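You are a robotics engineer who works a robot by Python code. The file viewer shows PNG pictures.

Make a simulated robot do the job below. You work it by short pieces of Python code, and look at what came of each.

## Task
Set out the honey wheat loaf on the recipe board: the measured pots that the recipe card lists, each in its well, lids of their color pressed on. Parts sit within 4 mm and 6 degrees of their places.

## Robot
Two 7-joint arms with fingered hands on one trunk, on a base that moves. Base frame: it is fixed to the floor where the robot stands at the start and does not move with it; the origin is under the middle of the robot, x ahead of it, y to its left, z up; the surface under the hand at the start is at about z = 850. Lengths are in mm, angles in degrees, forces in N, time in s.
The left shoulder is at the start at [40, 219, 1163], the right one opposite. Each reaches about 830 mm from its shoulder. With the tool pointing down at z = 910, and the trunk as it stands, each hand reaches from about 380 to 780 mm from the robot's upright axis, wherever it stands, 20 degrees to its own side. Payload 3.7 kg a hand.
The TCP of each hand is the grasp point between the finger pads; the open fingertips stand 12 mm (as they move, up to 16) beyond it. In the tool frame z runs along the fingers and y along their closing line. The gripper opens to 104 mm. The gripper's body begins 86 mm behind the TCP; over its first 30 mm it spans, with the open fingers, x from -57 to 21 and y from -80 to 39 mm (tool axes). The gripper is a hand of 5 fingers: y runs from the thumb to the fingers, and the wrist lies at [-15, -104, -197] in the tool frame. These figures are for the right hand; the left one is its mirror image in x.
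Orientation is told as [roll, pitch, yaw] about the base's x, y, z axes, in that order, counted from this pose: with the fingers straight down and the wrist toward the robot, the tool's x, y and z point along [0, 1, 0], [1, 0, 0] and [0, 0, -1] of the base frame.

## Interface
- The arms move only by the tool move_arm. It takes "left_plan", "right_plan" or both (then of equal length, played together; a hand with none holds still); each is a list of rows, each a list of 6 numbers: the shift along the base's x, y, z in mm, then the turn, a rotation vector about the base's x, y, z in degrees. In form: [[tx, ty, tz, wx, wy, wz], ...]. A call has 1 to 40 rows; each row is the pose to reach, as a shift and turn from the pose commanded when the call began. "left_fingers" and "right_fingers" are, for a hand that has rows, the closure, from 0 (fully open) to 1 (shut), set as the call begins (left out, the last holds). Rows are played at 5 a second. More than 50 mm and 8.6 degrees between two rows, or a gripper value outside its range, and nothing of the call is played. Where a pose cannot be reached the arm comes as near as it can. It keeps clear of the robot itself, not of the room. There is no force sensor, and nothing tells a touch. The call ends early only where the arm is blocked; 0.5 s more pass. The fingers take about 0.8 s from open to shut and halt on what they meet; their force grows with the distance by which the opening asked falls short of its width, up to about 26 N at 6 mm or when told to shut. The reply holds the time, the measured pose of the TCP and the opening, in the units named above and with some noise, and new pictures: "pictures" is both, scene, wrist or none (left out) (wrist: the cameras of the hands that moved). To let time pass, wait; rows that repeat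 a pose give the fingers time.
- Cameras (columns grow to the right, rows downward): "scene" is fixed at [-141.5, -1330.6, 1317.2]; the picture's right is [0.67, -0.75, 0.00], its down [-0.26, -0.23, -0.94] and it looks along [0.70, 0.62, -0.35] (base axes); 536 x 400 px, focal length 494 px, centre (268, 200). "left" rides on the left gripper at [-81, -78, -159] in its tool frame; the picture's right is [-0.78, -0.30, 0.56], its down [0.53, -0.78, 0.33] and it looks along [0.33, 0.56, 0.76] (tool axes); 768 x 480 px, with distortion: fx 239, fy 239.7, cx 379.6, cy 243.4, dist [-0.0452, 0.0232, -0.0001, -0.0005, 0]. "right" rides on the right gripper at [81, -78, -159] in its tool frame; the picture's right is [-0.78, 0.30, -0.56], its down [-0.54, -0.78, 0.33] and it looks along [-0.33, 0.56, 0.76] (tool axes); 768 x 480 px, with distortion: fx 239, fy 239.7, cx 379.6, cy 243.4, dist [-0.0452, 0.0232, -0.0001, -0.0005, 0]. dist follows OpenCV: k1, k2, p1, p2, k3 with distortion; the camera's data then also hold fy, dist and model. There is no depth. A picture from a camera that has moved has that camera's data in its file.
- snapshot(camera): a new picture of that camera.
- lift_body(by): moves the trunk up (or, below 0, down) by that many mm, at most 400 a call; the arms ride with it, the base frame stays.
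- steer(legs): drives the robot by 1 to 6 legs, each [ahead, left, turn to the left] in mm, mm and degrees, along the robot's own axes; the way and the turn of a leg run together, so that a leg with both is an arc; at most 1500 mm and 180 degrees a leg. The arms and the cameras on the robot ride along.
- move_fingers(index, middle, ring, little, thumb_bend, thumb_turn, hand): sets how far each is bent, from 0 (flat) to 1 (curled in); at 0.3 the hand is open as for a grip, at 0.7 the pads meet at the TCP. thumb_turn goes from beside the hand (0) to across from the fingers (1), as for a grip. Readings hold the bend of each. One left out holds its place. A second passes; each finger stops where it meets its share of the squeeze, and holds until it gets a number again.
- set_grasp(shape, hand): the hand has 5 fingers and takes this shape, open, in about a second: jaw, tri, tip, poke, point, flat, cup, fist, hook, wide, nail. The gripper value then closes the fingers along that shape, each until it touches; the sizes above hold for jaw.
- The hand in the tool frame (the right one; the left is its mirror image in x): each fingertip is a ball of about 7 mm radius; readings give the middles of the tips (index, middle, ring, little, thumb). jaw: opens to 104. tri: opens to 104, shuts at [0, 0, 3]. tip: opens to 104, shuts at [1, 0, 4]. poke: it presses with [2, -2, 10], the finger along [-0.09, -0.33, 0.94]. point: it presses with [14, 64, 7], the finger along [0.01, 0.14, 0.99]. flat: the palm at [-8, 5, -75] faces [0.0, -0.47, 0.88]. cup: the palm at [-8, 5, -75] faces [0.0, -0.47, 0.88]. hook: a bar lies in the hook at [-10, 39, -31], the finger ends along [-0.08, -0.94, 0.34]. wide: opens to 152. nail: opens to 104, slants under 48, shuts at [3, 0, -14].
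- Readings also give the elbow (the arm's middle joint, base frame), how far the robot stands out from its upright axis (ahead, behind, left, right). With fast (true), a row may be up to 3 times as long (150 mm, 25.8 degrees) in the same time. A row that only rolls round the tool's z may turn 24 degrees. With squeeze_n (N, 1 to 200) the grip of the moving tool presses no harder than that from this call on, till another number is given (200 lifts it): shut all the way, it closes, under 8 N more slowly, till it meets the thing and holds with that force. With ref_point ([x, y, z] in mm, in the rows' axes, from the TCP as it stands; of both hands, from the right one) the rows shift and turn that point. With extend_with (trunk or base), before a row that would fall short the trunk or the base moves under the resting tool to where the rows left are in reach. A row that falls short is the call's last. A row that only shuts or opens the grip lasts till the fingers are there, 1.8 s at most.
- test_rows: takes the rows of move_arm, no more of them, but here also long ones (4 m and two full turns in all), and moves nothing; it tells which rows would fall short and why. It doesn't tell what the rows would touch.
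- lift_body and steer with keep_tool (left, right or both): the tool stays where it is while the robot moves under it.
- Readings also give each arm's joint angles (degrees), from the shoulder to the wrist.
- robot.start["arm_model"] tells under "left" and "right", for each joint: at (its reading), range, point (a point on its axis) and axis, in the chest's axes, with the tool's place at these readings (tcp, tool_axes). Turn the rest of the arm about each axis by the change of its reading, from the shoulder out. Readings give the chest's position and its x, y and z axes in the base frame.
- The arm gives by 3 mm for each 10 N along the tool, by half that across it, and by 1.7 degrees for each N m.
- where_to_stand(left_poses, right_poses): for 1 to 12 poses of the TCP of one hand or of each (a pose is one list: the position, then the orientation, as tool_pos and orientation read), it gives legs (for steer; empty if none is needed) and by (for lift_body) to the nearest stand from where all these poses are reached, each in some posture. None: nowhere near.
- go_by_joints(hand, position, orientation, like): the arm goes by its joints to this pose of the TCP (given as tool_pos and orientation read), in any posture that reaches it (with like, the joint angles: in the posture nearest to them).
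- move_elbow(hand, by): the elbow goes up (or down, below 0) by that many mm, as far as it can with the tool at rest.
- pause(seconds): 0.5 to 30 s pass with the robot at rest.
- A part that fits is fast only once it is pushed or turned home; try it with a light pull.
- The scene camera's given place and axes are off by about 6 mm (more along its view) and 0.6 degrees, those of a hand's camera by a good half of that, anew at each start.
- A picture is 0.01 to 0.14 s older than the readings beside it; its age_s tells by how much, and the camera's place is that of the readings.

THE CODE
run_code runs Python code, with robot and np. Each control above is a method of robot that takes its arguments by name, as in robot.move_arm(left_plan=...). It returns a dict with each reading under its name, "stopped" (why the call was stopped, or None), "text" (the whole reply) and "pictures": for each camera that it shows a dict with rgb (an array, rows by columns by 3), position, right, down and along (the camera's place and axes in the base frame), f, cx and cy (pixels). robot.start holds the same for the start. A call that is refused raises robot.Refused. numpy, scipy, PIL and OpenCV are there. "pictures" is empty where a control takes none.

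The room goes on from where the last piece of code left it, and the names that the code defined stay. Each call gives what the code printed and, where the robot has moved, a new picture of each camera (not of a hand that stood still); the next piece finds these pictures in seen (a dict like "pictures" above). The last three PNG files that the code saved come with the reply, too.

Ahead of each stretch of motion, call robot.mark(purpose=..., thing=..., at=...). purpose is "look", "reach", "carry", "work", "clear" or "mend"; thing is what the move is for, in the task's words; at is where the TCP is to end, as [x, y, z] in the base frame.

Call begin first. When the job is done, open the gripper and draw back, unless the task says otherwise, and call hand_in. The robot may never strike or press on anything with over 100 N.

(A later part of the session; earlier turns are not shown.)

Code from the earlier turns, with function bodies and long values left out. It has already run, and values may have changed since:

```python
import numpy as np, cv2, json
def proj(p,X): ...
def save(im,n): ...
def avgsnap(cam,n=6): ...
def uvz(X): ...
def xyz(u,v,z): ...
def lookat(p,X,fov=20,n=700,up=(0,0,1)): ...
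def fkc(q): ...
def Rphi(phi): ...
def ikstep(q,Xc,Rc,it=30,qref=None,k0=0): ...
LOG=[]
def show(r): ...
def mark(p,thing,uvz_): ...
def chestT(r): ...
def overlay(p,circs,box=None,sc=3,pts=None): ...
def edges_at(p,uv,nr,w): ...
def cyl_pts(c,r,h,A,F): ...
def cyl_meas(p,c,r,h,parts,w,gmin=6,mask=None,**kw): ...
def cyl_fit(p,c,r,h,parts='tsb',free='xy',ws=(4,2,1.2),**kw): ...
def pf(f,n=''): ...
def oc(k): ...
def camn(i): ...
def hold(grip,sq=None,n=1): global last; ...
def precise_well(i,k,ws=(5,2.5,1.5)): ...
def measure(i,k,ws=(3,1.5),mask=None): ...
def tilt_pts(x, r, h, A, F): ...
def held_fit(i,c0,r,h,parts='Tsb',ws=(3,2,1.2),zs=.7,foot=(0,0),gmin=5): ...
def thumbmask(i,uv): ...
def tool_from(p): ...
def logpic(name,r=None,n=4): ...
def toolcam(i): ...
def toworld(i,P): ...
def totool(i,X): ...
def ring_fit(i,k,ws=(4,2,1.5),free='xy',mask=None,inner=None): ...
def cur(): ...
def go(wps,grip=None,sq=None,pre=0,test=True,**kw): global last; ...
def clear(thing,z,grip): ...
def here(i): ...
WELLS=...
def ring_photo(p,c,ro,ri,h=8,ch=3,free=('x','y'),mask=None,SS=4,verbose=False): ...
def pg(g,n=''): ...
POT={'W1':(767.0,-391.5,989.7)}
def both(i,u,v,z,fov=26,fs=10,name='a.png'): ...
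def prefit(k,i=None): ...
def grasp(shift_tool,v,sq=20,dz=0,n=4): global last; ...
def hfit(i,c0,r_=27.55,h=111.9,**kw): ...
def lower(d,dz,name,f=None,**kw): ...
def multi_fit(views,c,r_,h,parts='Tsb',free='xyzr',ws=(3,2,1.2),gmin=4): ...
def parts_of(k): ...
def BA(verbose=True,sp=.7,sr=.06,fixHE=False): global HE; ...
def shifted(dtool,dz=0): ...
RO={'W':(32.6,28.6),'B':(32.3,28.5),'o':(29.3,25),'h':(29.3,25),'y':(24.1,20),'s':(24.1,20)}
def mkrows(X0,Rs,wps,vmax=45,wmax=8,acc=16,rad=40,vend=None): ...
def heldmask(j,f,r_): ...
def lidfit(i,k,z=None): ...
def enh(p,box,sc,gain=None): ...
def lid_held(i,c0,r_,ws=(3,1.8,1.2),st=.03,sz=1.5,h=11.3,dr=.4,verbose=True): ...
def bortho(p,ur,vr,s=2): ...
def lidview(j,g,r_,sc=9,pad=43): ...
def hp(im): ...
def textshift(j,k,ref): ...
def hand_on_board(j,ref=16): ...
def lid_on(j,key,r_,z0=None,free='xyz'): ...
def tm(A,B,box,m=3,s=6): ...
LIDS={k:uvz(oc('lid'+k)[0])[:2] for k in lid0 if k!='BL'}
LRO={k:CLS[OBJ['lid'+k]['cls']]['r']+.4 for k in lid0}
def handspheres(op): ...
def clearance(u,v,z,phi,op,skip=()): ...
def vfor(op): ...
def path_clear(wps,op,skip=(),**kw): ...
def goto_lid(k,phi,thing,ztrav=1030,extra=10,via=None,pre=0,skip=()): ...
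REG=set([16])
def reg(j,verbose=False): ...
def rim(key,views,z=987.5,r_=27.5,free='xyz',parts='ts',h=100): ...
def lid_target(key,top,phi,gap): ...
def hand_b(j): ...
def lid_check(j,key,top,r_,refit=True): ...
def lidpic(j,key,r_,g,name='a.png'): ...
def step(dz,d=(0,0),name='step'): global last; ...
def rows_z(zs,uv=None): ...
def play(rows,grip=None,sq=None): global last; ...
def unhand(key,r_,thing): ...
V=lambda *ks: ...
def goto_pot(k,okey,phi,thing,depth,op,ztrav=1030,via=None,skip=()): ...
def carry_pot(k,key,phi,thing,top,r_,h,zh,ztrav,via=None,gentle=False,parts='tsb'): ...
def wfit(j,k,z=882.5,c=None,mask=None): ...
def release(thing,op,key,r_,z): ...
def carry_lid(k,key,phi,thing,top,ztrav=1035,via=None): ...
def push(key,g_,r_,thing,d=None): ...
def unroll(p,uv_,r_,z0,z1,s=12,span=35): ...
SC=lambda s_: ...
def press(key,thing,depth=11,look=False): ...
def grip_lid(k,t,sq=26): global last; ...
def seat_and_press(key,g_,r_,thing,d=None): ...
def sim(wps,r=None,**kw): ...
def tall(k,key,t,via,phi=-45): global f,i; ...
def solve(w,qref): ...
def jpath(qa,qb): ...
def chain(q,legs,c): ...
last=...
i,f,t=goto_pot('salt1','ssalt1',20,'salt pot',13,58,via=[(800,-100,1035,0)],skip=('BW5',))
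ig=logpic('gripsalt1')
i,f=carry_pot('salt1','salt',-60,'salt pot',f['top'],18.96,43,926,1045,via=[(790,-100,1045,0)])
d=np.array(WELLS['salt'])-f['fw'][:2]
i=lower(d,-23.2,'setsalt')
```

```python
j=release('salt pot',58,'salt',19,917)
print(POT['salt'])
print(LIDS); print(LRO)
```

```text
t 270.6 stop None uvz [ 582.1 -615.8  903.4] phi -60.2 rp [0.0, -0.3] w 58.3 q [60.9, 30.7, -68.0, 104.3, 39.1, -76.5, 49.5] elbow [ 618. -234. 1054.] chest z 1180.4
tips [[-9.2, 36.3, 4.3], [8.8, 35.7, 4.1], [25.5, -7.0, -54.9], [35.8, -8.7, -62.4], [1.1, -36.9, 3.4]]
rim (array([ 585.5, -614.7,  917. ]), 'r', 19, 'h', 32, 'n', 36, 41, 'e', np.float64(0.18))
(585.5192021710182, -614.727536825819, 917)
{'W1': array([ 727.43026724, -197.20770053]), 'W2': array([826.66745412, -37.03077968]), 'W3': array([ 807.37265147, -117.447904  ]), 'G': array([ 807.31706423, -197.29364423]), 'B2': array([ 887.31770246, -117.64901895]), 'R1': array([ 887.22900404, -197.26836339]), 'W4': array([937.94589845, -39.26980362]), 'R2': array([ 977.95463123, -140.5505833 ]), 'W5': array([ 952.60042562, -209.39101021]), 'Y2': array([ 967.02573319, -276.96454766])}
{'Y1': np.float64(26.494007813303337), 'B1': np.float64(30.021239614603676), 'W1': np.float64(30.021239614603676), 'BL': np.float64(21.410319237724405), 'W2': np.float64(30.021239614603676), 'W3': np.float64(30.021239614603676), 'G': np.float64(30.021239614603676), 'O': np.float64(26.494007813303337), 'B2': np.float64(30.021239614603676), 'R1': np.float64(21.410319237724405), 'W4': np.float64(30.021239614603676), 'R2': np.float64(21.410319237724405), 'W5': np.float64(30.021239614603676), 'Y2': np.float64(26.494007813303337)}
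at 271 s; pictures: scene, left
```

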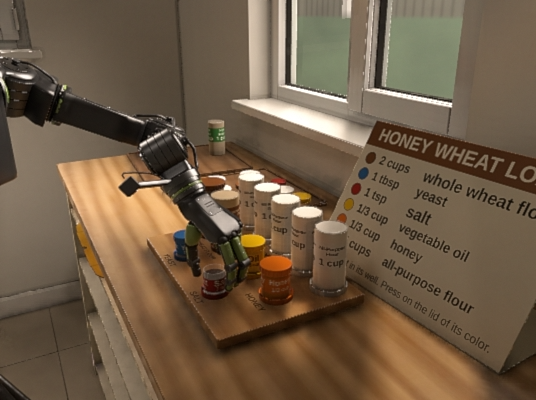

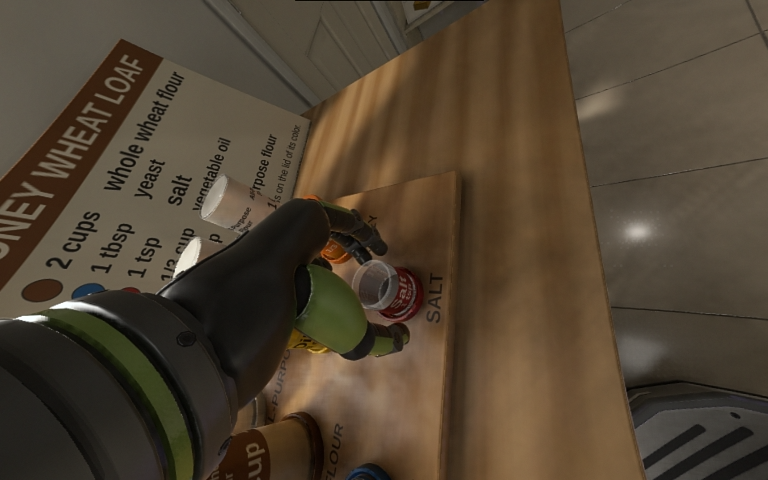

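```python
def scan(k,gone=(),extra=10):
    L=LIDS[k]; op=2*LRO[k]+extra
    print(k,[(ph,)+clearance(L[0],L[1],870.8,ph,op,('L'+k,)+tuple('L'+g for g in gone)) for ph in range(-80,61,10)])
scan('W1'); scan('W3',('W1',)); scan('W2',('W1','W3')); scan('B2',('W1','W3','W2')); scan('W4',('W1','W3','W2','B2')); scan('R1',('W1','W3','W2','B2','W4')); scan('W5',('W1','W3','W2','B2','W4','R1'))
```

```text
W1 [(-80, 27, 'rim'), (-70, 20, 'rim'), (-60, 14, 'rim'), (-50, 8, 'rim'), (-40, 3, 'rim'), (-30, 0, 'rim'), (-20, -2, 'rim'), (-10, -3, 'rim'), (0, -3, 'rim'), (10, -3, 'rim'), (20, -2, 'rim'), (30, 0, 'rim'), (40, 3, 'rim'), (50, 8, 'rim'), (60, 14, 'rim')]
W3 [(-80, 0, 'LG'), (-70, 1, 'LG'), (-60, 4, 'LG'), (-50, 10, 'LG'), (-40, 10, 'LB2'), (-30, 5, 'LB2'), (-20, 1, 'LB2'), (-10, 0, 'LB2'), (0, 2, 'LB2'), (10, 0, 'LB2'), (20, 1, 'LB2'), (30, 4, 'LB2'), (40, 10, 'LB2'), (50, 6, 'LW2'), (60, 3, 'LW2')]
W2 [(-80, -3, 'rim'), (-70, -3, 'rim'), (-60, -1, 'rim'), (-50, 2, 'rim'), (-40, 6, 'rim'), (-30, 12, 'rim'), (-20, 19, 'rim'), (-10, 25, 'LW4'), (0, 26, 'LW4'), (10, 20, 'rim'), (20, 13, 'rim'), (30, 8, 'rim'), (40, 3, 'rim'), (50, 0, 'rim'), (60, -2, 'rim')]
B2 [(-80, 8, 'LR1'), (-70, 9, 'LR1'), (-60, 13, 'LR1'), (-50, 18, 'LR1'), (-40, 21, 'LR2'), (-30, 18, 'LR2'), (-20, 17, 'LR2'), (-10, 17, 'LR2'), (0, 17, 'LR2'), (10, 20, 'LR2'), (20, 19, 'LW4'), (30, 14, 'LW4'), (40, 11, 'LW4'), (50, 11, 'LW4'), (60, 11, 'LW4')]
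W4 [(-80, -3, 'rim'), (-70, -2, 'rim'), (-60, 0, 'rim'), (-50, 4, 'rim'), (-40, 8, 'rim'), (-30, 14, 'rim'), (-20, 21, 'rim'), (-10, 24, 'rim'), (0, 24, 'rim'), (10, 22, 'rim'), (20, 16, 'rim'), (30, 10, 'rim'), (40, 5, 'rim'), (50, 1, 'rim'), (60, -1, 'rim')]
R1 [(-80, 18, 'LW5'), (-70, 12, 'LW5'), (-60, 6, 'LW5'), (-50, 1, 'LW5'), (-40, -3, 'LW5'), (-30, -5, 'LW5'), (-20, -5, 'LW5'), (-10, -3, 'LW5'), (0, -5, 'LW5'), (10, -5, 'LW5'), (20, -2, 'LW5'), (30, 1, 'LW5'), (40, 6, 'LW5'), (50, 12, 'LW5'), (60, 18, 'LW5')]
W5 [(-80, -6, 'LY2'), (-70, -7, 'LY2'), (-60, -7, 'LY2'), (-50, -3, 'LY2'), (-40, 3, 'LY2'), (-30, 9, 'LY2'), (-20, 10, 'rim'), (-10, 9, 'rim'), (0, 10, 'rim'), (10, 9, 'rim'), (20, 10, 'rim'), (30, 11, 'rim'), (40, 7, 'LR2'), (50, 3, 'LR2'), (60, 2, 'LR2')]
at 271 s; pictures: none, as the robot has not moved
```

```python
cp,cR=chestT(last); q=np.array(last['left_joint angles']); c=cur()
plan=[('W1',-60,'W1'),('W3',-45,'W2'),('W2',-15,'W3'),('B2',-45,'Br2'),('W4',-15,'W4'),('R1',-70,'salt'),('W5',-22,'W5')]
legs=[]; p=c
for k,ph,key in plan:
    L=LIDS[k]; w=POT[key]; pp=-60 if key=='salt' else -45
    legs.append(('to '+k,[(p[0],p[1],1030,p[3]),(*L,1010,ph),(*L,870.8,ph)]))
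    legs.append(('on '+key,[(*L,1035,ph),(w[0],w[1],1035,pp),(w[0],w[1],w[2]+4,pp)])); p=(w[0],w[1],w[2]+4,pp)
q2=chain(q,legs,c)
```

```text
to W1 [ 47. 104. -79. 112. 100. -22. -18.] err 0.0 j2max 112 elbow [ 521.   85. 1223.] 1056
   on W1 [ 52.  68. -41. 108.  62. -74.  31.] err 0.0 j2max 113 elbow [ 618.  -35. 1111.] 1111
   to W3 [ 47. 104. -80.  95. 118. -23. -28.] err 0.0 j2max 112 elbow [ 523.   84. 1221.] 1115
   on W2 [ 55.  50. -38. 101.  51. -83.  30.] err 0.0 j2max 113 elbow [ 633. -122. 1070.] 1070
   to W2 [ 33. 109. -75.  95.  82. -14.  32.] err 0.0 j2max 120 elbow [ 516.   82. 1254.] 1076
   on W3 [-57. 145.  39.  89.  86. -35.  55.] err 0.0 j2max 145 elbow [ 627. -201. 1311.] 1258
   to B2 [-16.  76.  14.  72.  96. -50. -31.] err 0.0 j2max 144 elbow [ 547.   56. 1105.] 1105
   on Br2 [-49. 129.  40. 119.  65. -48.  75.] err 0.0 j2max 129 elbow [ 625. -112. 1307.] 1111
   to W4 [ -9.  76.   9.  62.  79. -46.  -2.] err 0.0 j2max 129 elbow [ 554.   50. 1106.] 1106
   on W4 [-60. 145.  46.  88.  82. -37.  58.] err 46.8 j2max 145 elbow [ 632. -207. 1300.] 1115
   to R1 [-65. 107.  26.  63. 160. -42. -77.] err 41.2 j2max 145 elbow [ 616.  -19. 1208.] 1198
   on salt [-65. 146.  49. 112.  56. -39.  81.] err 48.6 j2max 146 elbow [ 636. -219. 1284.] 1214
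   to W5 [-65. 116.  21.  66. 115. -19.  12.] err 41.8 j2max 146 elbow [ 633.  -60. 1226.] 1210
   on W5 [-62. 146.  50.  87.  80. -36.  60.] err 95.0 j2max 146 elbow [ 632. -217. 1295.] 1234
at 271 s; pictures: none, as the robot has not moved
```

```python
am=robot.start['arm_model']['left']; print(am)
print(uvz(cp),[uvz(cR[:,a]).round(2) for a in range(3)])
print([ (e.get('name'),np.round(e.get('q',0),0)) if isinstance(e,dict) else None for e in LOG[-3:]], LOG[-1].keys())
```

```text
{'at': [111.59, 6.61, -75.04, 112.18, 80.24, -107.56, 102.07], 'range': [[-66.0, 170.0], [-23.0, 147.0], [-147.0, 147.0], [2.0, 144.0], [-164.0, 164.0], [-115.0, 115.0], [-172.0, 172.0]], 'point': [[38.6, 153.2, 0.3], [38.6, 221.7, 0.2], [126.4, 232.7, 35.0], [331.6, 239.3, 122.0], [316.8, 146.9, 142.6], [248.9, -38.7, 167.2], [282.0, -38.8, 123.3]], 'axis': [[0.0, -1.0, 0.0022], [-0.3691, 0.002, 0.9294], [-0.9232, -0.116, -0.3664], [0.3843, -0.2584, -0.8863], [0.341, 0.9319, -0.1238], [-0.7804, 0.2072, -0.59], [-0.6026, 0.0027, 0.798]], 'slides': [False, False, False, False, False, False, False], 'tcp': [353.5, -54.3, -29.9], 'tool_axes': [[0.0002, 1.0, -0.0033], [1.0, -0.0002, 0.001], [0.001, -0.0033, -1.0]]}
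[ 160.61553824 -308.852552   1180.4       ] [array([ 0.74, -0.68, -0.  ]), array([0.68, 0.74, 0.  ]), array([ 0., -0.,  1.])]
[('hovsalt', np.int64(0)), ('setsalt', np.int64(0)), ('relsalt', np.int64(0))] dict_keys(['name', 'p', 'X', 'R', 'Xr', 'Rr', 'tips', 'w', 'cmd'])
at 271 s; pictures: none, as the robot has not moved
```

```python
def elbow_by(q,w,by):
    X=cR.T@(xyz(*w[:3])-cp); R=cR.T@Rphi(w[3]); z0=fkc(q)[2][3][2]
    for _ in range(400):
        t,Rr,pts,axs=fkc(q); J=np.vstack([np.cross(axs,t-pts).T/300,axs.T]); n=np.linalg.svd(J)[2][-1]
        dz=(np.cross(axs[:3],pts[3]-pts[:3]).T@n[:3])[2]
        q=q+n*np.sign(dz*by)*.5; q,_,_,pts=ikstep(q,X,R,5)
        if abs(pts[3][2]-z0)>=abs(by): break
    return q
def leg(q,c,wps,rad=35):
    rows,Q=mkrows(xyz(*c[:3]),Rphi(c[3]),wps,rad=rad); E=0; zmin=1e9; j2=0; j1=1e9; dq=0
    for w in Q:
        q0=q; q,e_,ea,pts=ikstep(q,cR.T@(xyz(*w[:3])-cp),cR.T@Rphi(w[3]),15); E=max(E,e_); zmin=min(zmin,(cp+cR@pts[3])[2]); j2=max(j2,q[1]); j1=min(j1,q[0]); dq=max(dq,abs(q-q0).max())
    return q,Q[-1],dict(E=E,zmin=zmin,j2=j2,j1=j1,dq=dq,ez=(cp+cR@pts[3])[2])
def runplan(plan,eb={},q=None,c=None,zt=1035,v=True):
    q=np.array(last['left_joint angles']) if q is None else q; c=cur() if c is None else c
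    for n,(k,ph,key,*pp) in enumerate(plan):
        L=LIDS[k]; w=POT[key]; pp=pp[0] if pp else (-60 if key=='salt' else -45)
        q,c,a=leg(q,c,[(c[0],c[1],1030,c[3]),(*L,1010,ph),(*L,870.8,ph)]); qa=q
        if n in eb: q=elbow_by(q,c,eb[n])
        q,c,b=leg(q,c,[(*L,zt,ph),(w[0],w[1],zt,pp),(w[0],w[1],w[2]+4,pp)])
        if v: print(k,ph,key,'lid',qa.round(0),round(a['ez']),'dq',round(a['dq']),'| pot',q.round(0),round(b['ez']),'j1min',round(b['j1']),'dq',round(b['dq']),'err',round(max(a['E'],b['E']),1))
    return q
for eb in ({0:-60},{0:-100},{0:-140}):
    print(eb); runplan(plan,eb)
```

```text
{0: -60}
W1 -60 W1 lid [ 47. 104. -79. 112. 100. -22. -18.] 1223 dq 12 | pot [ 97.  74. -97. 108.  70. -59.  38.] 1191 j1min 97 dq 11 err 0.0
W3 -45 W2 lid [  99.  106. -117.   95.   98.  -36.  -20.] 1161 dq 8 | pot [ 95.  61. -95. 101.  67. -60.  45.] 1194 j1min 95 dq 8 err 0.0
W2 -15 W3 lid [  99.  111. -116.   95.   73.  -37.   20.] 1156 dq 8 | pot [ 93.  47. -93.  89.  66. -62.  46.] 1190 j1min 93 dq 8 err 0.0
B2 -45 Br2 lid [  84.   91. -107.   72.  121.  -36.  -38.] 1173 dq 9 | pot [ 92.  61. -91. 120.  59. -70.  61.] 1186 j1min 86 dq 10 err 0.0
W4 -15 W4 lid [  83.   89. -107.   62.  104.  -31.   -3.] 1172 dq 9 | pot [ 92.  33. -91.  74.  66. -62.  45.] 1188 j1min 85 dq 8 err 0.0
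R1 -70 salt lid [ 72.  79. -90.  62. 130. -50. -63.] 1155 dq 12 | pot [ 84.  33. -95. 104.  51. -64.  64.] 1152 j1min 74 dq 11 err 0.0
W5 -22 W5 lid [ 77.  74. -96.  66.  83. -36.  18.] 1156 dq 8 | pot [ 91.  17. -90.  51.  69. -60.  38.] 1185 j1min 79 dq 8 err 0.0
{0: -100}
W1 -60 W1 lid [ 47. 104. -79. 112. 100. -22. -18.] 1223 dq 12 | pot [ 113.   73. -115.  108.   72.  -54.   40.] 1216 j1min 113 dq 10 err 0.0
W3 -45 W2 lid [ 121.  110. -130.   95.   90.  -45.  -19.] 1121 dq 8 | pot [ 109.   59. -114.  101.   71.  -53.   48.] 1232 j1min 109 dq 8 err 0.0
W2 -15 W3 lid [ 124.  118. -127.   95.   66.  -49.   13.] 1096 dq 8 | pot [ 106.   45. -112.   89.   73.  -53.   51.] 1237 j1min 106 dq 7 err 0.0
B2 -45 Br2 lid [ 107.   91. -129.   72.  120.  -36.  -37.] 1171 dq 8 | pot [ 109.   60. -112.  120.   62.  -62.   66.] 1232 j1min 109 dq 10 err 0.0
W4 -15 W4 lid [ 106.   89. -131.   62.  104.  -31.   -3.] 1173 dq 9 | pot [ 103.   31. -111.   74.   78.  -52.   49.] 1236 j1min 103 dq 9 err 0.0
R1 -70 salt lid [  88.   79. -111.   62.  137.  -47.  -66.] 1170 dq 12 | pot [  98.   30. -112.  104.   55.  -54.   72.] 1211 j1min 90 dq 11 err 0.0
W5 -22 W5 lid [  94.   73. -120.   66.   90.  -31.   19.] 1178 dq 8 | pot [  99.   16. -109.   51.   84.  -52.   40.] 1221 j1min 96 dq 8 err 0.0
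{0: -140}
W1 -60 W1 lid [ 47. 104. -79. 112. 100. -22. -18.] 1223 dq 12 | pot [ 123.   71. -128.  108.   74.  -50.   42.] 1235 j1min 123 dq 10 err 0.0
W3 -45 W2 lid [ 137.  116. -136.   95.   83.  -54.  -19.] 1079 dq 8 | pot [ 118.   56. -127.  101.   75.  -47.   50.] 1261 j1min 118 dq 8 err 0.0
W2 -15 W3 lid [ 140.  124. -130.   95.   60.  -60.    7.] 1044 dq 8 | pot [ 114.   42. -126.   89.   79.  -45.   53.] 1272 j1min 114 dq 8 err 0.0
B2 -45 Br2 lid [ 123.   92. -144.   72.  118.  -37.  -37.] 1169 dq 8 | pot [ 119.   57. -124.  120.   64.  -57.   70.] 1262 j1min 119 dq 10 err 0.0
W4 -15 W4 lid [ 119.   89. -145.   62.  105.  -31.   -3.] 1175 dq 9 | pot [ 108.   29. -121.   74.   84.  -46.   50.] 1260 j1min 108 dq 9 err 0.0
R1 -70 salt lid [  94.   78. -121.   62.  141.  -46.  -68.] 1177 dq 12 | pot [ 104.   28. -119.  104.   57.  -49.   77.] 1239 j1min 97 dq 11 err 0.0
W5 -22 W5 lid [ 101.   71. -131.   66.   95.  -28.   19.] 1190 dq 8 | pot [ 102.   14. -118.   51.   92.  -48.   40.] 1237 j1min 102 dq 8 err 0.0
at 271 s; pictures: none, as the robot has not moved
```

```python
for by in (100,130):
    q0=elbow_by(np.array(last['left_joint angles']),cur(),by); print(by,q0.round(0)); runplan(plan,{},q=q0)
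```

```text
100 [ 84.  32. -98. 104.  49. -62.  66.]
W1 -60 W1 lid [  91.  105. -113.  112.   91.  -34.  -15.] 1172 dq 10 | pot [ 92.  74. -91. 108.  69. -60.  38.] 1184 j1min 92 dq 11 err 0.0
W3 -45 W2 lid [  92.  105. -112.   95.  100.  -34.  -20.] 1171 dq 9 | pot [ 90.  61. -89. 101.  66. -63.  43.] 1182 j1min 90 dq 9 err 0.0
W2 -15 W3 lid [  92.  110. -112.   95.   74.  -34.   21.] 1170 dq 8 | pot [ 89.  47. -86.  89.  64. -65.  45.] 1176 j1min 89 dq 8 err 0.0
B2 -45 Br2 lid [  78.   91. -101.   72.  121.  -36.  -38.] 1174 dq 9 | pot [ 87.  61. -84. 120.  58. -73.  60.] 1172 j1min 79 dq 10 err 0.0
W4 -15 W4 lid [  76.   89. -100.   62.  104.  -32.   -3.] 1171 dq 9 | pot [ 88.  33. -85.  74.  63. -65.  43.] 1173 j1min 78 dq 8 err 0.0
R1 -70 salt lid [ 66.  79. -83.  62. 128. -51. -62.] 1150 dq 11 | pot [ 80.  33. -89. 104.  49. -67.  61.] 1133 j1min 68 dq 10 err 0.0
W5 -22 W5 lid [ 72.  74. -88.  66.  81. -38.  18.] 1148 dq 8 | pot [ 88.  17. -84.  51.  64. -62.  37.] 1174 j1min 73 dq 8 err 0.0
130 [  91.   31. -107.  104.   51.  -57.   71.]
W1 -60 W1 lid [ 105.  108. -123.  112.   88.  -39.  -15.] 1149 dq 10 | pot [ 104.   74. -105.  108.   71.  -57.   39.] 1201 j1min 104 dq 11 err 0.0
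W3 -45 W2 lid [ 107.  107. -122.   95.   95.  -39.  -19.] 1147 dq 8 | pot [ 101.   60. -103.  101.   69.  -57.   46.] 1209 j1min 101 dq 8 err 0.0
W2 -15 W3 lid [ 109.  114. -121.   95.   70.  -42.   18.] 1134 dq 8 | pot [  98.   47. -101.   89.   69.  -58.   48.] 1209 j1min 98 dq 8 err 0.0
B2 -45 Br2 lid [  93.   91. -116.   72.  120.  -36.  -37.] 1173 dq 8 | pot [  99.   61. -100.  120.   61.  -67.   63.] 1205 j1min 95 dq 10 err 0.0
W4 -15 W4 lid [  92.   89. -117.   62.  104.  -31.   -3.] 1172 dq 9 | pot [  96.   33. -100.   74.   71.  -58.   46.] 1208 j1min 94 dq 9 err 0.0
R1 -70 salt lid [ 79.  79. -99.  62. 133. -49. -64.] 1161 dq 12 | pot [  90.   32. -102.  104.   53.  -60.   67.] 1177 j1min 81 dq 11 err 0.0
W5 -22 W5 lid [  85.   74. -106.   66.   86.  -34.   19.] 1165 dq 8 | pot [ 94.  17. -98.  51.  75. -57.  39.] 1200 j1min 87 dq 8 err 0.0
at 271 s; pictures: none, as the robot has not moved
```

```python
L=LIDS['W1']; mark('reach','white lid',(*L,871))
last=robot.move_elbow(hand='left',by=115); show(last)
i,f,t=goto_lid('W1',-60,'white lid',skip=('Bsalt',))
save(lookat(camn(i),f['c'],36,700)['rgb'],'a.png')
```

```text
t 272.1 stop None uvz [ 582.4 -615.9  903. ] phi -60.1 rp [0.0, -0.2] w 58.3 q [87.3, 32.7, -101.8, 104.3, 49.2, -59.3, 68.3] elbow [ 645. -248. 1166.] chest z 1180.2
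rows 17 q [  97.  107. -117.  112.   90.  -36.  -15.] j2max 110.0 j4 105.0 127.0 j6 -68.0 -36.0 err 0.0 elbow zmin 1158.0 forearm clear 102
path clearance (14, 'BBr1') [683.0, -327.0, 1016.0, -60.0]
t 276.9 stop None uvz [ 728.  -199.1  870.6] phi -60.2 rp [-0.1, -0.3] w 70.0 q [93.7, 105.9, -114.3, 112.1, 91.3, -34.8, -16.2] elbow [ 496.  105. 1164.] chest z 1178.6
lidW1 (array([ 727.1, -197.2,  870.2]), 'r', np.float64(29.62), 'h', 0, 'n', 27, 38, 'e', np.float64(0.32))
in tool [-0.3 -0.9 -0. ] [ 727.8 -197.8  870.2  -60.3]
[[-8.6, 42.3, 4.2], [9.1, 41.9, 4.2], [25.5, -7.0, -54.9], [35.8, -8.7, -62.4], [-0.2, -43.0, 2.6]]
at 277 s; pictures: scene, left, a.png
```

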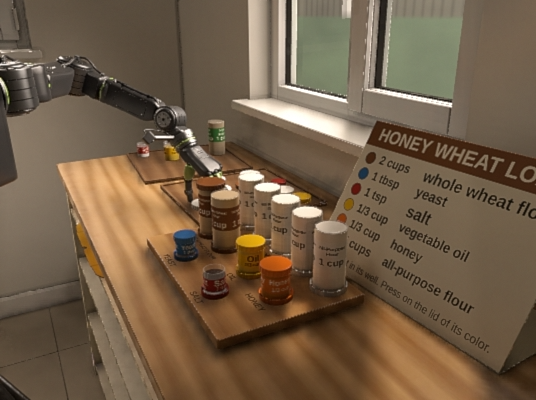

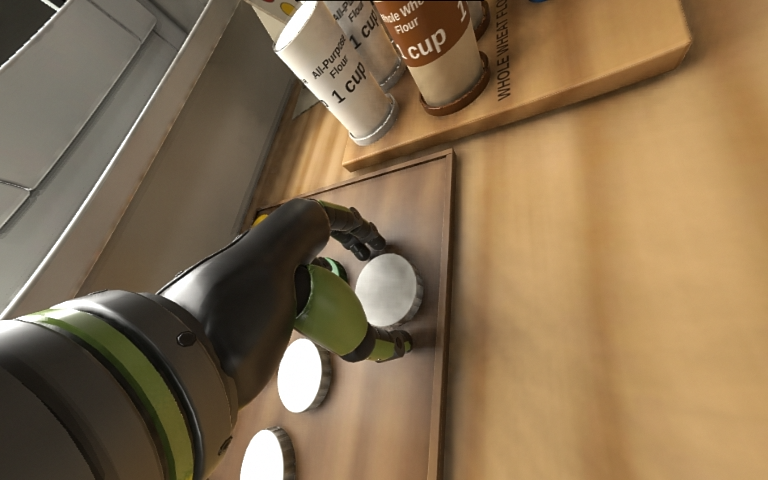

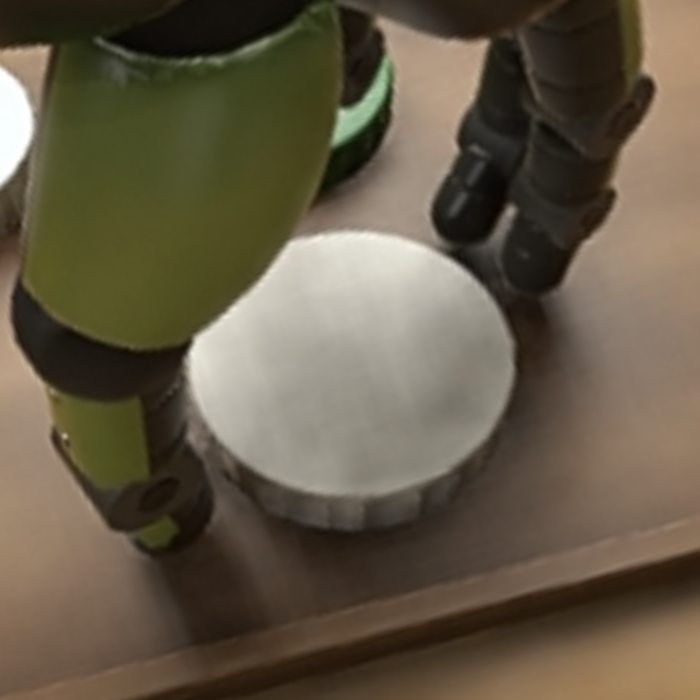

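```python
ig,g=grip_lid('W1',t)
print(WELLS['W1'],WELLS['W2'],[ (n,e['name']) for n,e in enumerate(LOG) if n in REG][-25:])
for n,e in enumerate(LOG):
    if n in REG and e['name'] in ('relW3','setW3','hovW3','relW4','setW4','hovW4','relW2','hovW2','setW2','hovW5','relsalt','hovsalt'):
        for key in ('W1','W2','Br2'):
            uv=proj(camn(n),xyz(*POT[key])[None])[0]
            if 20<uv[0]<748 and 20<uv[1]<460 and not thumbmask(n,uv[None])[0]: print(e['name'],key,uv.round(0))
j,g=carry_lid('W1','W1',-45,'white lid',g['top'])
```

```text
t 278.1 stop None uvz [ 726.6 -197.3  871.5] phi -60.2 rp [-0.1, -0.3] w 49.2 q [93.7, 106.1, -114.2, 112.2, 91.2, -34.9, -16.2] elbow [ 498.  101. 1165.] chest z 1178.6
tips [[-9.1, 32.9, 4.3], [8.8, 33.4, 4.3], [25.3, -7.6, -60.4], [35.8, -8.2, -67.1], [0.7, -34.5, 2.7]]
lid in tool [1.6 0.5 1. ] tilt [-0.1  0.3] n 69 76 top [ 727.5 -195.9  870.9] mouth [ 727.5 -196.   859.6] hand [ 725.8 -196.2  871.9  -60.2]
(768.7, -389.2) (768, -466) [(56, 'setHoney'), (57, 'relhoney'), (60, 'hovLhoney'), (61, 'onhoney'), (62, 'unhoney'), (63, 'presshoney'), (66, 'hovoil'), (67, 'setOil'), (68, 'reloil'), (71, 'hovLoil'), (72, 'onoil'), (73, 'unoil'), (74, 'pressoil'), (77, 'hovW3'), (78, 'setW3'), (79, 'relW3'), (83, 'hovW4'), (84, 'setW4'), (85, 'relW4'), (88, 'hovW5'), (89, 'setW5'), (90, 'relW5'), (93, 'hovsalt'), (94, 'setsalt'), (95, 'relsalt')]
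hovW2 W1 [347. 385.]
hovW2 W2 [382. 292.]
hovW2 Br2 [503. 340.]
setW2 W1 [333. 390.]
setW2 W2 [371. 289.]
setW2 Br2 [503. 341.]
relW2 W1 [332. 390.]
relW2 W2 [371. 288.]
relW2 Br2 [506. 341.]
hovW3 W2 [352. 381.]
setW3 W2 [328. 385.]
hovsalt W2 [140. 444.]
relsalt W2 [ 95. 455.]
rows 11 q [ 96.  73. -92. 108.  71. -62.  38.] j2max 109.0 j4 108.0 117.0 j6 -66.0 -38.0 err 0.0 elbow zmin 1162.0 forearm clear 165
path clearance (15, 'BW2') [767.0, -390.0, 1006.0, -45.0]
t 281.4 stop None uvz [ 766.5 -388.1 1005.8] phi -45.2 rp [0.1, 0.2] w 52.8 q [96.1, 74.3, -93.5, 108.6, 71.2, -60.9, 36.9] elbow [ 616.  -24. 1192.] chest z 1184.1
lid in tool [ 2.  -0.1  1.1] tilt [-1.8  0.2] n 69 78 top [ 769.1 -387.5 1004.4] mouth [ 768.9 -387.7  993.1] hand [ 767.5 -389.  1006.8  -45.3]
registered True hand [ 767.7 -389.  1005.5] cmd [ 767.1 -389.6 1005.5] lid-pot [ 0.5  1.4 17.4]
[[-9.1, 32.9, 4.3], [8.8, 33.4, 4.3], [25.7, -3.6, -64.9], [37.0, -6.2, -70.3], [0.6, -35.2, 3.6]]
at 281 s; pictures: scene, left, b.png, a.png
```

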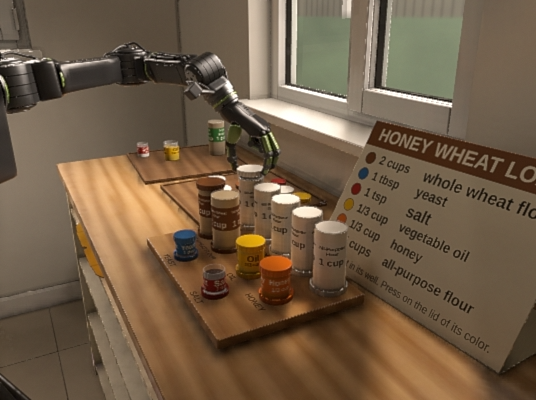

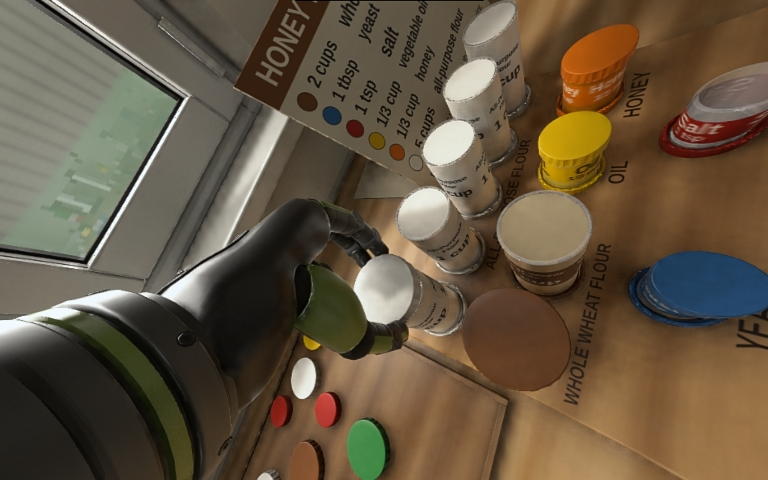

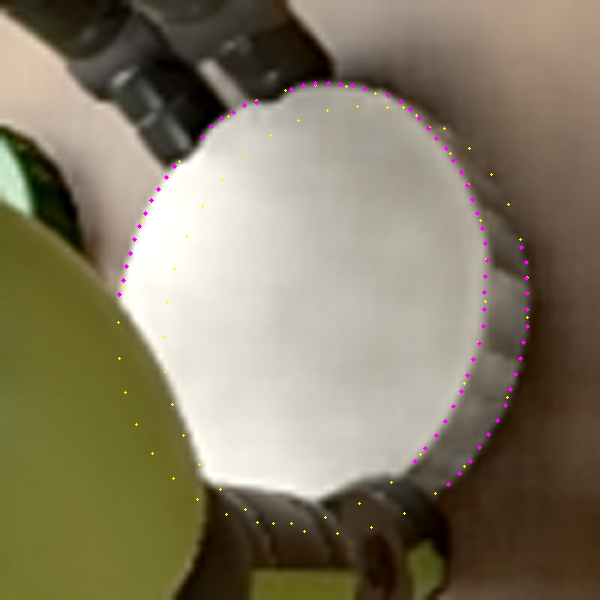

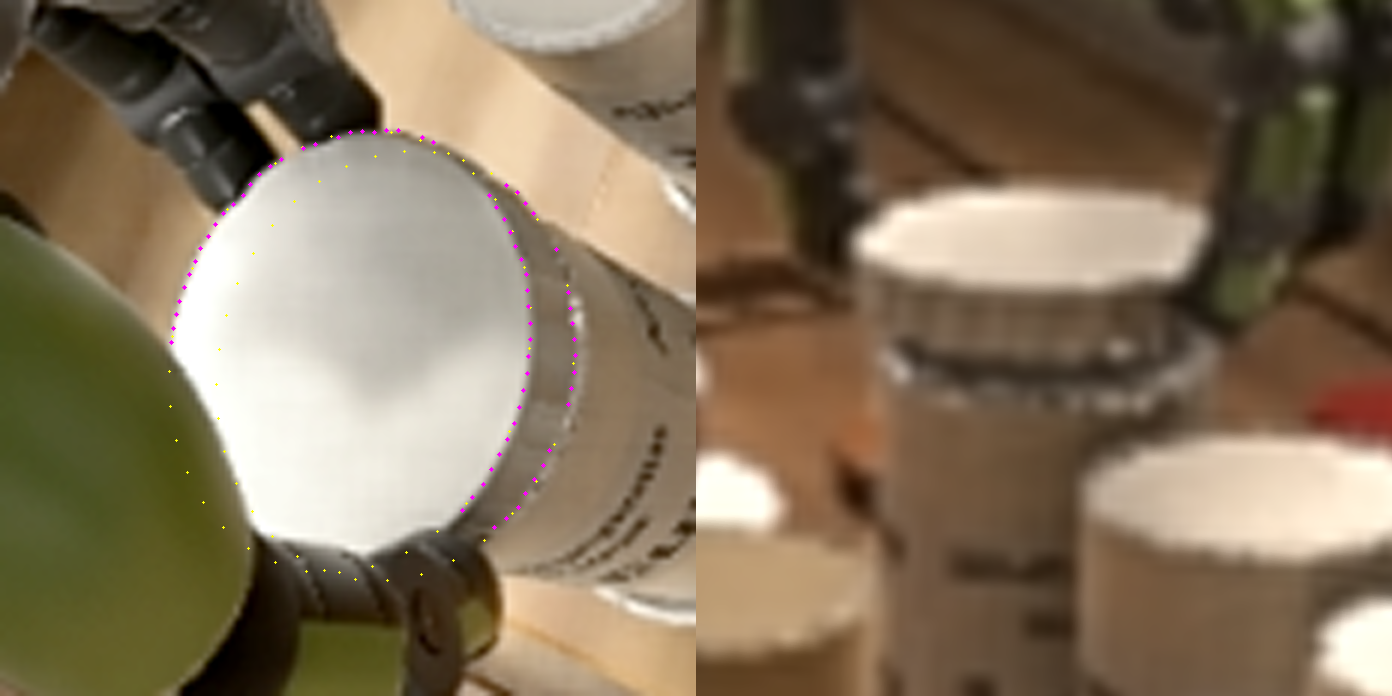

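```python
for key in ('W2','W3','W4','W5','Br2'):
    f_=cyl_fit(camn(j),xyz(*POT[key]),27.5,0,'T','xy',ws=(3,1.8,1.2)); print(key,uvz(f_['c']).round(1),np.round(POT[key],1),f_['n'],f_['N'])
for n,e in enumerate(LOG):
    if e['name'] in ('hovW2','setW2','relW2','preW1','gripW1','relW1','setW1','hovLBr1','onBr1','unBr1','relBr2','hovBr2','relBr1','hovBr1'):
        try:
            f_=cyl_fit(camn(n),xyz(*POT['W1']),27.5,0,'T','xy',ws=(3,1.8,1.2),mask=lambda A,F,uv:~thumbmask(n,uv)); print(n,e['name'],n in REG,uvz(f_['c']).round(1),f_['n'],f_['N'])
        except Exception as ex: print(e['name'],ex)
f_=cyl_fit(camn(j),xyz(*POT['W1']),27.5,100,'s','xy',ws=(3,1.8,1.2),mask=lambda A,F,uv:~thumbmask(j,uv)); print('side',uvz(f_['c']).round(1),f_['n'],f_['N'])
sc=avgsnap('scene',10)[0]
b=lookat(SC(sc),xyz(*POT['W1']),6,900)
save(b['rgb'],'b.png')
```

```text
W2 [ 768.9 -464.7  987. ] [ 767.5 -465.   987. ] 24 38
W3 [ 767.7 -539.1  987. ] [ 766.6 -541.1  987. ] 19 30
W4 [ 764.9 -615.1  987. ] [ 766.  -617.7  987. ] 31 39
W5 [ 765.1 -693.5  987. ] [ 765.2 -692.3  987. ] 21 24
Br2 [ 673.9 -463.6  987. ] [ 674.2 -464.6  987. ] 40 43
7 setW1 False [ 769.1 -387.1  987. ] 19 26
8 relW1 False [ 769.6 -388.9  987. ] 17 24
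11 hovW2 True [ 769.1 -389.   987. ] 29 29
12 setW2 True [ 769.  -388.9  987. ] 23 25
13 relW2 True [ 769.3 -388.9  987. ] 20 27
16 hovBr1 True [ 767.8 -388.7  987. ] 10 12
relBr1 'NoneType' object is not subscriptable
21 hovBr2 True [ 768.3 -389.5  987. ] 7 9
relBr2 'NoneType' object is not subscriptable
44 hovLBr1 True [ 766.4 -386.5  987. ] 19 26
50 unBr1 True [ 768.5 -388.3  987. ] 26 30
96 preW1 False [ 765.8 -385.7  987. ] 13 14
97 gripW1 False [ 763.1 -382.   987. ] 24 30
side [ 769.9 -388.9  987. ] 16 18
at 281 s; pictures: b.png
```

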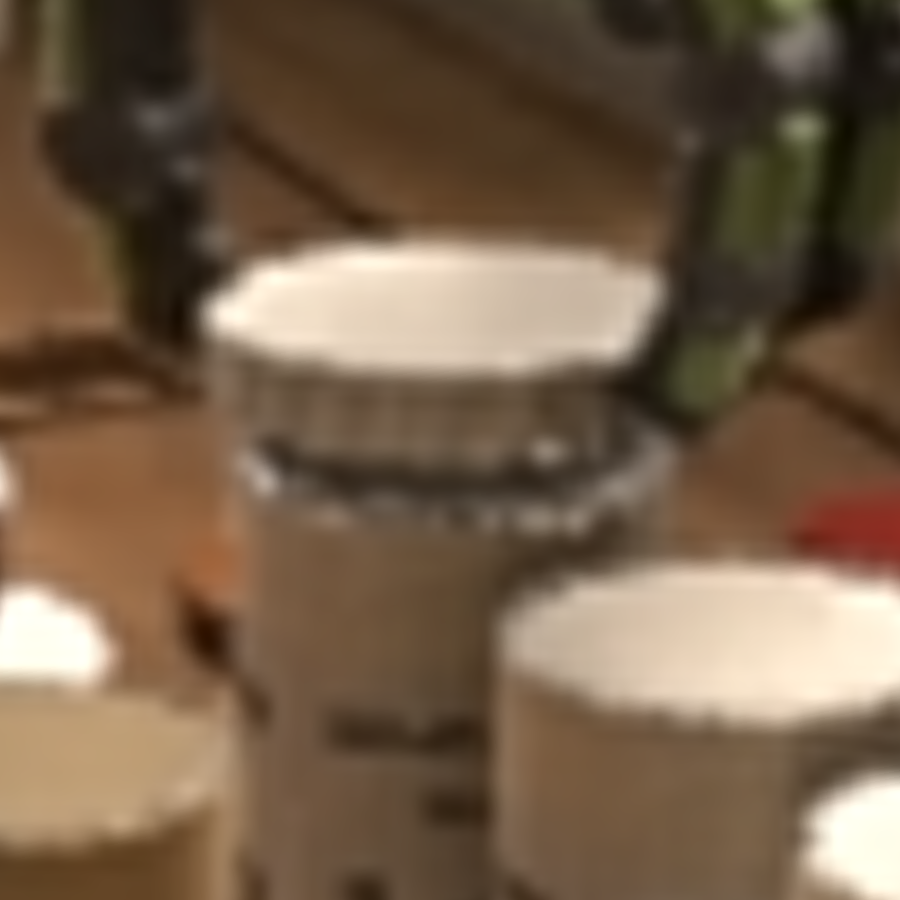

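```python
POT['W1']=(769.3,-388.9,987); POT['W2']=(768.3,-464.9,987)
seat_and_press('W1',g,29.62,'white lid',d=np.array([.6,-1.4]))
```

```text
shift [ 0.6 -1.4] down 13.4
t 283.0 stop None uvz [ 767.7 -391.   991.2] phi -45.3 rp [0.0, 0.0] w 52.8 q [94.1, 74.0, -94.1, 108.4, 69.4, -58.7, 37.9] elbow [ 620.  -21. 1192.] chest z 1183.3
lid in tool [2.3 0.1 0.9] tilt [-0.7  0.3] n 70 75 top [ 769.4 -388.6  990.1] mouth [ 769.4 -388.7  978.8] hand [ 768.4 -390.5  990.8  -45.2]
give 3.3 lid-pot [0.1 0.3 3.1]
t 284.3 stop None uvz [ 769.1 -387.7 1007.2] phi -45.1 rp [-0.1, 0.2] w 68.9 q [95.5, 74.3, -92.6, 108.1, 71.4, -61.1, 36.3] elbow [ 618.  -21. 1195.] chest z 1184.2
W1 lid top free fit [ 769.5 -388.8  990.6] on pot axis [ 769.3 -388.8  991. ] n 82 87 shift [-0.  0.]
t 287.4 stop None uvz [ 769.3 -388.9 1001.3] phi -45.3 rp [0.0, -0.4] w 9.8 q [94.5, 74.3, -92.6, 108.1, 70.5, -59.9, 36.7] elbow [ 618.  -23. 1191.] chest z 1182.7
pressed at [ 768.9 -388.6 1003. ] tips [-9.0, 10.9, 3.6] [0.7, -11.2, 2.2] force ~ 37 N; touch - rim 5.0
t 288.5 stop None uvz [ 770.6 -387.9 1016.2] phi -45.2 rp [0.1, 0.2] w 9.5 q [95.8, 74.2, -91.2, 107.9, 72.3, -62.6, 35.6] elbow [ 617.  -23. 1198.] chest z 1183.8
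at 288 s; pictures: scene, left, a.png, b.png
```

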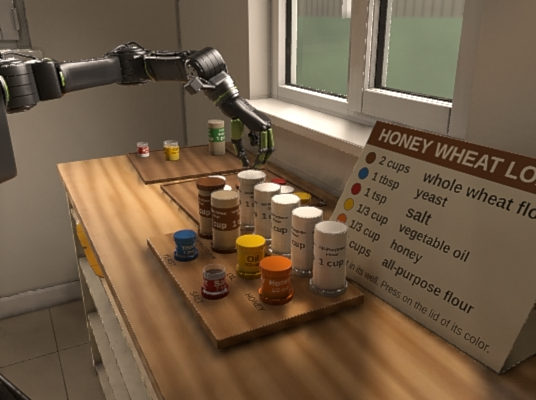

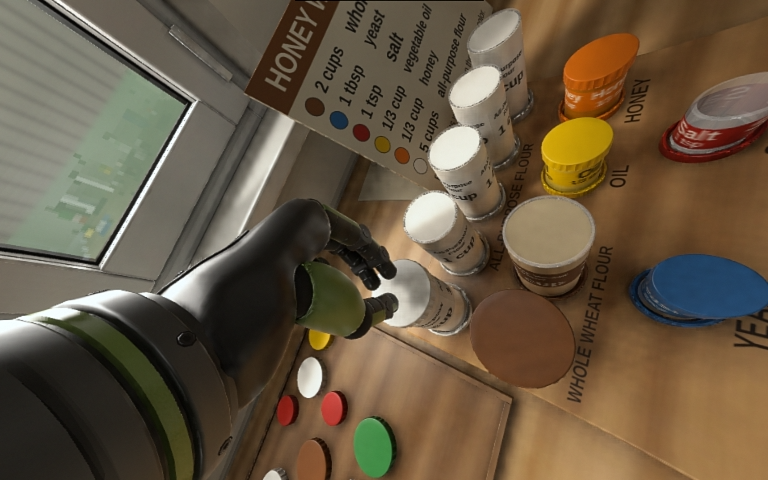

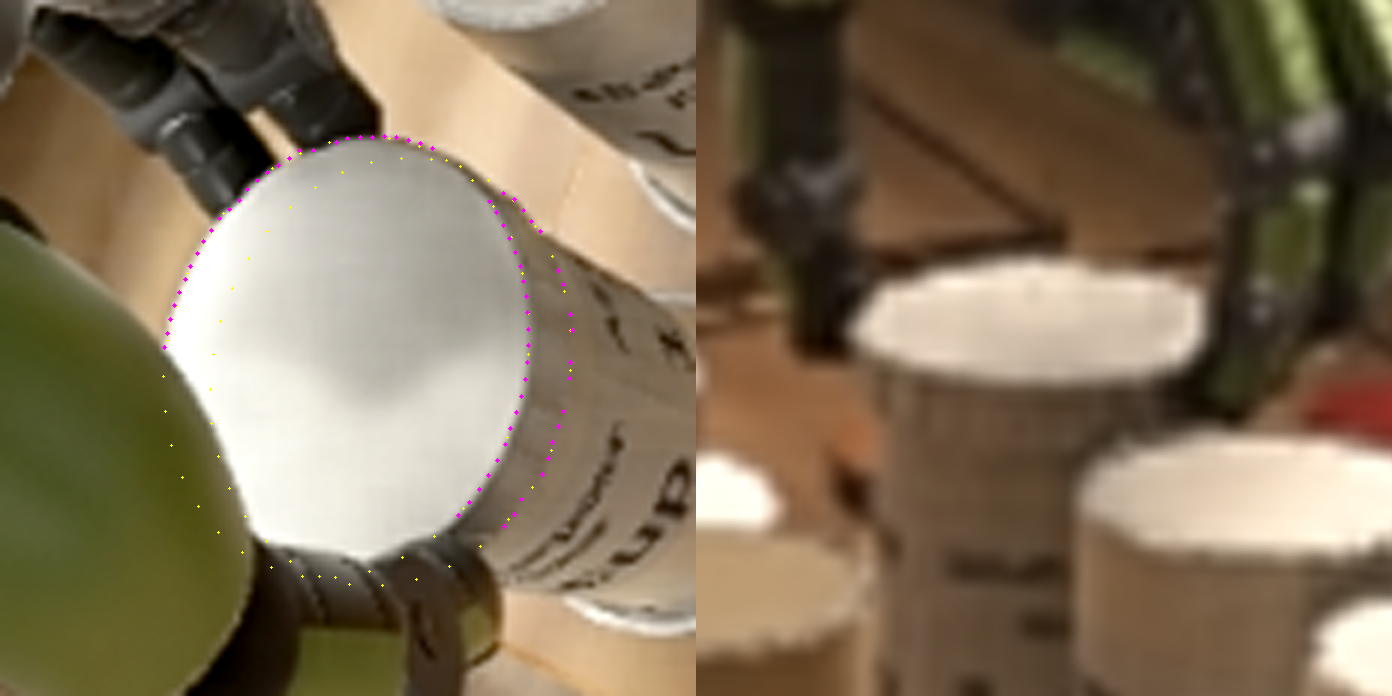

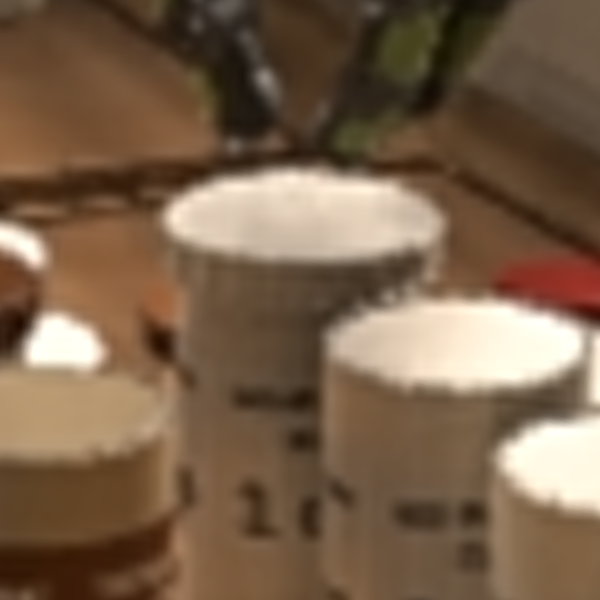

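```python
i,f,t=goto_lid('W3',-45,'white lid',skip=('BW1',))
save(lookat(camn(i),f['c'],36,700)['rgb'],'a.png')
```

```text
rows 11 q [  93.  105. -114.   95.  100.  -34.  -20.] j2max 108.0 j4 95.0 110.0 j6 -64.0 -34.0 err 0.0 elbow zmin 1172.0 forearm clear 187
path clearance (13, 'LG') [807.0, -117.0, 871.0, -45.0]
t 291.9 stop None uvz [ 807.6 -118.9  870.9] phi -45.3 rp [0.0, 0.1] w 68.0 q [95.1, 105.2, -113.6, 94.7, 99.6, -35.9, -20.3] elbow [ 499.   96. 1166.] chest z 1177.5
lidW3 (array([ 808.1, -119. ,  870.2]), 'r', np.float64(29.62), 'h', 0, 'n', 37, 41, 'e', np.float64(0.19))
in tool [ 0.2 -0.2  1.3] [ 808.1 -119.3  871.5  -45.4]
[[-9.9, 41.7, 3.7], [8.7, 42.0, 4.2], [25.1, -7.4, -54.8], [35.9, -7.5, -62.2], [0.6, -43.0, 3.2]]
at 292 s; pictures: scene, left, a.png
```

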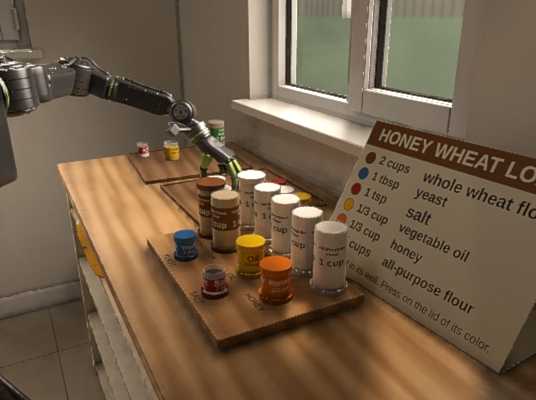

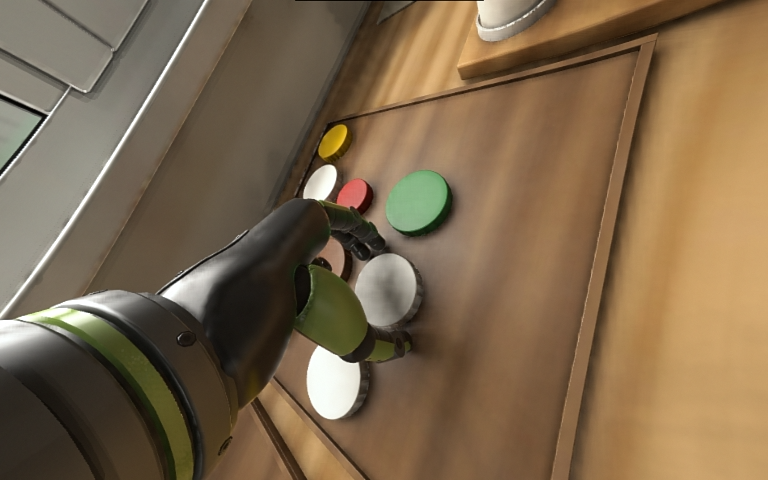

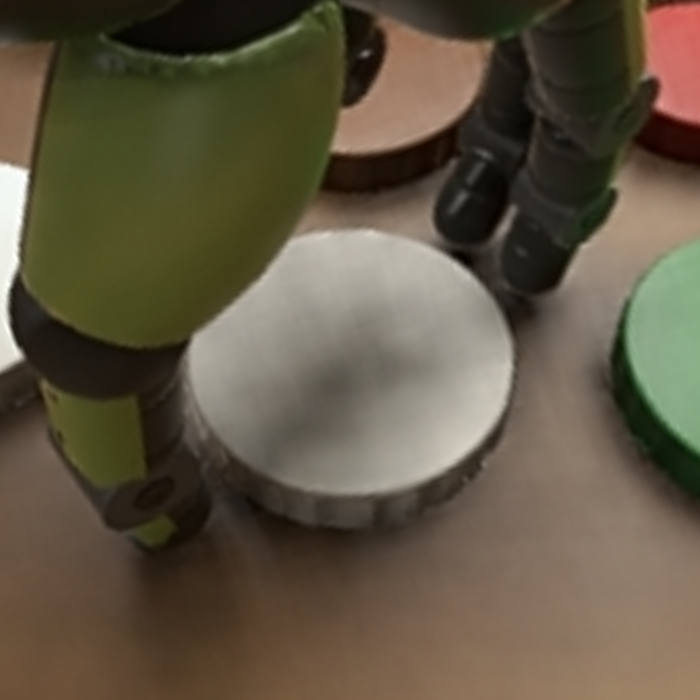

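```python
def rimavg(key,names,r_=27.5):
    out=[]
    for n,e in enumerate(LOG):
        if n in REG and e['name'] in names:
            try:
                f_=cyl_fit(camn(n),xyz(*POT[key]),r_,0,'T','xy',ws=(3,1.8,1.2),mask=lambda A,F,uv:~thumbmask(n,uv)); c_=uvz(f_['c']); print(' ',e['name'],c_.round(1),f_['n'],f_['N'])
                if f_['n']>=15: out.append(c_[:2])
            except Exception as ex: pass
    m=np.median(out,0); print(key,m.round(1),'was',np.round(POT[key],1)); return (float(m[0]),float(m[1]),POT[key][2])
POT['W2']=rimavg('W2',('relW2','hovW3','setW3','relW3','hovLW1','onW1','unW1','pressW1'))
ig,g=grip_lid('W3',t)
j,g=carry_lid('W3','W2',-45,'white lid',g['top'])
```

```text
relW2 [ 768.  -465.4  987. ] 23 26
  hovW3 [ 767.5 -465.3  987. ] 24 28
  setW3 [ 767.4 -465.3  987. ] 19 27
  relW3 [ 767.5 -465.5  987. ] 15 22
  hovLW1 [ 768.6 -464.6  987. ] 24 39
  onW1 [ 769.1 -464.8  987. ] 26 38
  unW1 [ 767.7 -465.   987. ] 22 31
  pressW1 [ 767.4 -462.3  987. ] 18 30
W2 [ 767.6 -465.2] was [ 768.3 -464.9  987. ]
t 293.8 stop None uvz [ 807.6 -118.9  871.2] phi -45.2 rp [0.0, 0.2] w 53.2 q [95.1, 105.2, -113.5, 94.7, 99.6, -36.0, -20.2] elbow [ 499.   96. 1166.] chest z 1177.5
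tips [[-9.8, 34.2, 4.1], [9.2, 33.9, 4.3], [25.0, -6.0, -63.2], [36.4, -6.6, -68.2], [-0.1, -35.0, 3.5]]
lid in tool [ 0.9 -0.3  1.8] tilt [-0.1 -0.2] n 76 82 top [ 808.6 -118.5  870. ] mouth [ 808.6 -118.5  858.7] hand [ 808.2 -119.3  871.8  -45.3]
rows 14 q [ 94.  60. -91. 100.  68. -64.  43.] j2max 108.0 j4 96.0 108.0 j6 -67.0 -39.0 err 0.0 elbow zmin 1163.0 forearm clear 157
path clearance (15, 'BW3') [767.0, -466.0, 1006.0, -45.0]
t 298.3 stop None uvz [ 768.8 -465.4 1005.1] phi -45.2 rp [0.0, 0.2] w 53.0 q [93.6, 60.7, -91.5, 100.4, 67.9, -62.6, 42.8] elbow [ 647.  -95. 1198.] chest z 1186.4
lid in tool [0.9 0.  2.1] tilt [0.2 0. ] n 69 77 top [ 769.  -465.3 1003.9] mouth [ 769.  -465.3  992.6] hand [ 768.1 -466.5 1006.   -45.3]
registered True hand [ 768.3 -466.  1006. ] cmd [ 767.2 -465.9 1006.3] lid-pot [ 1.4 -0.2 16.9]
[[-9.6, 32.8, 4.1], [9.2, 33.9, 4.3], [25.8, -4.9, -66.4], [37.2, -5.6, -70.2], [-0.1, -35.0, 3.5]]
at 298 s; pictures: scene, left, b.png, a.png
```

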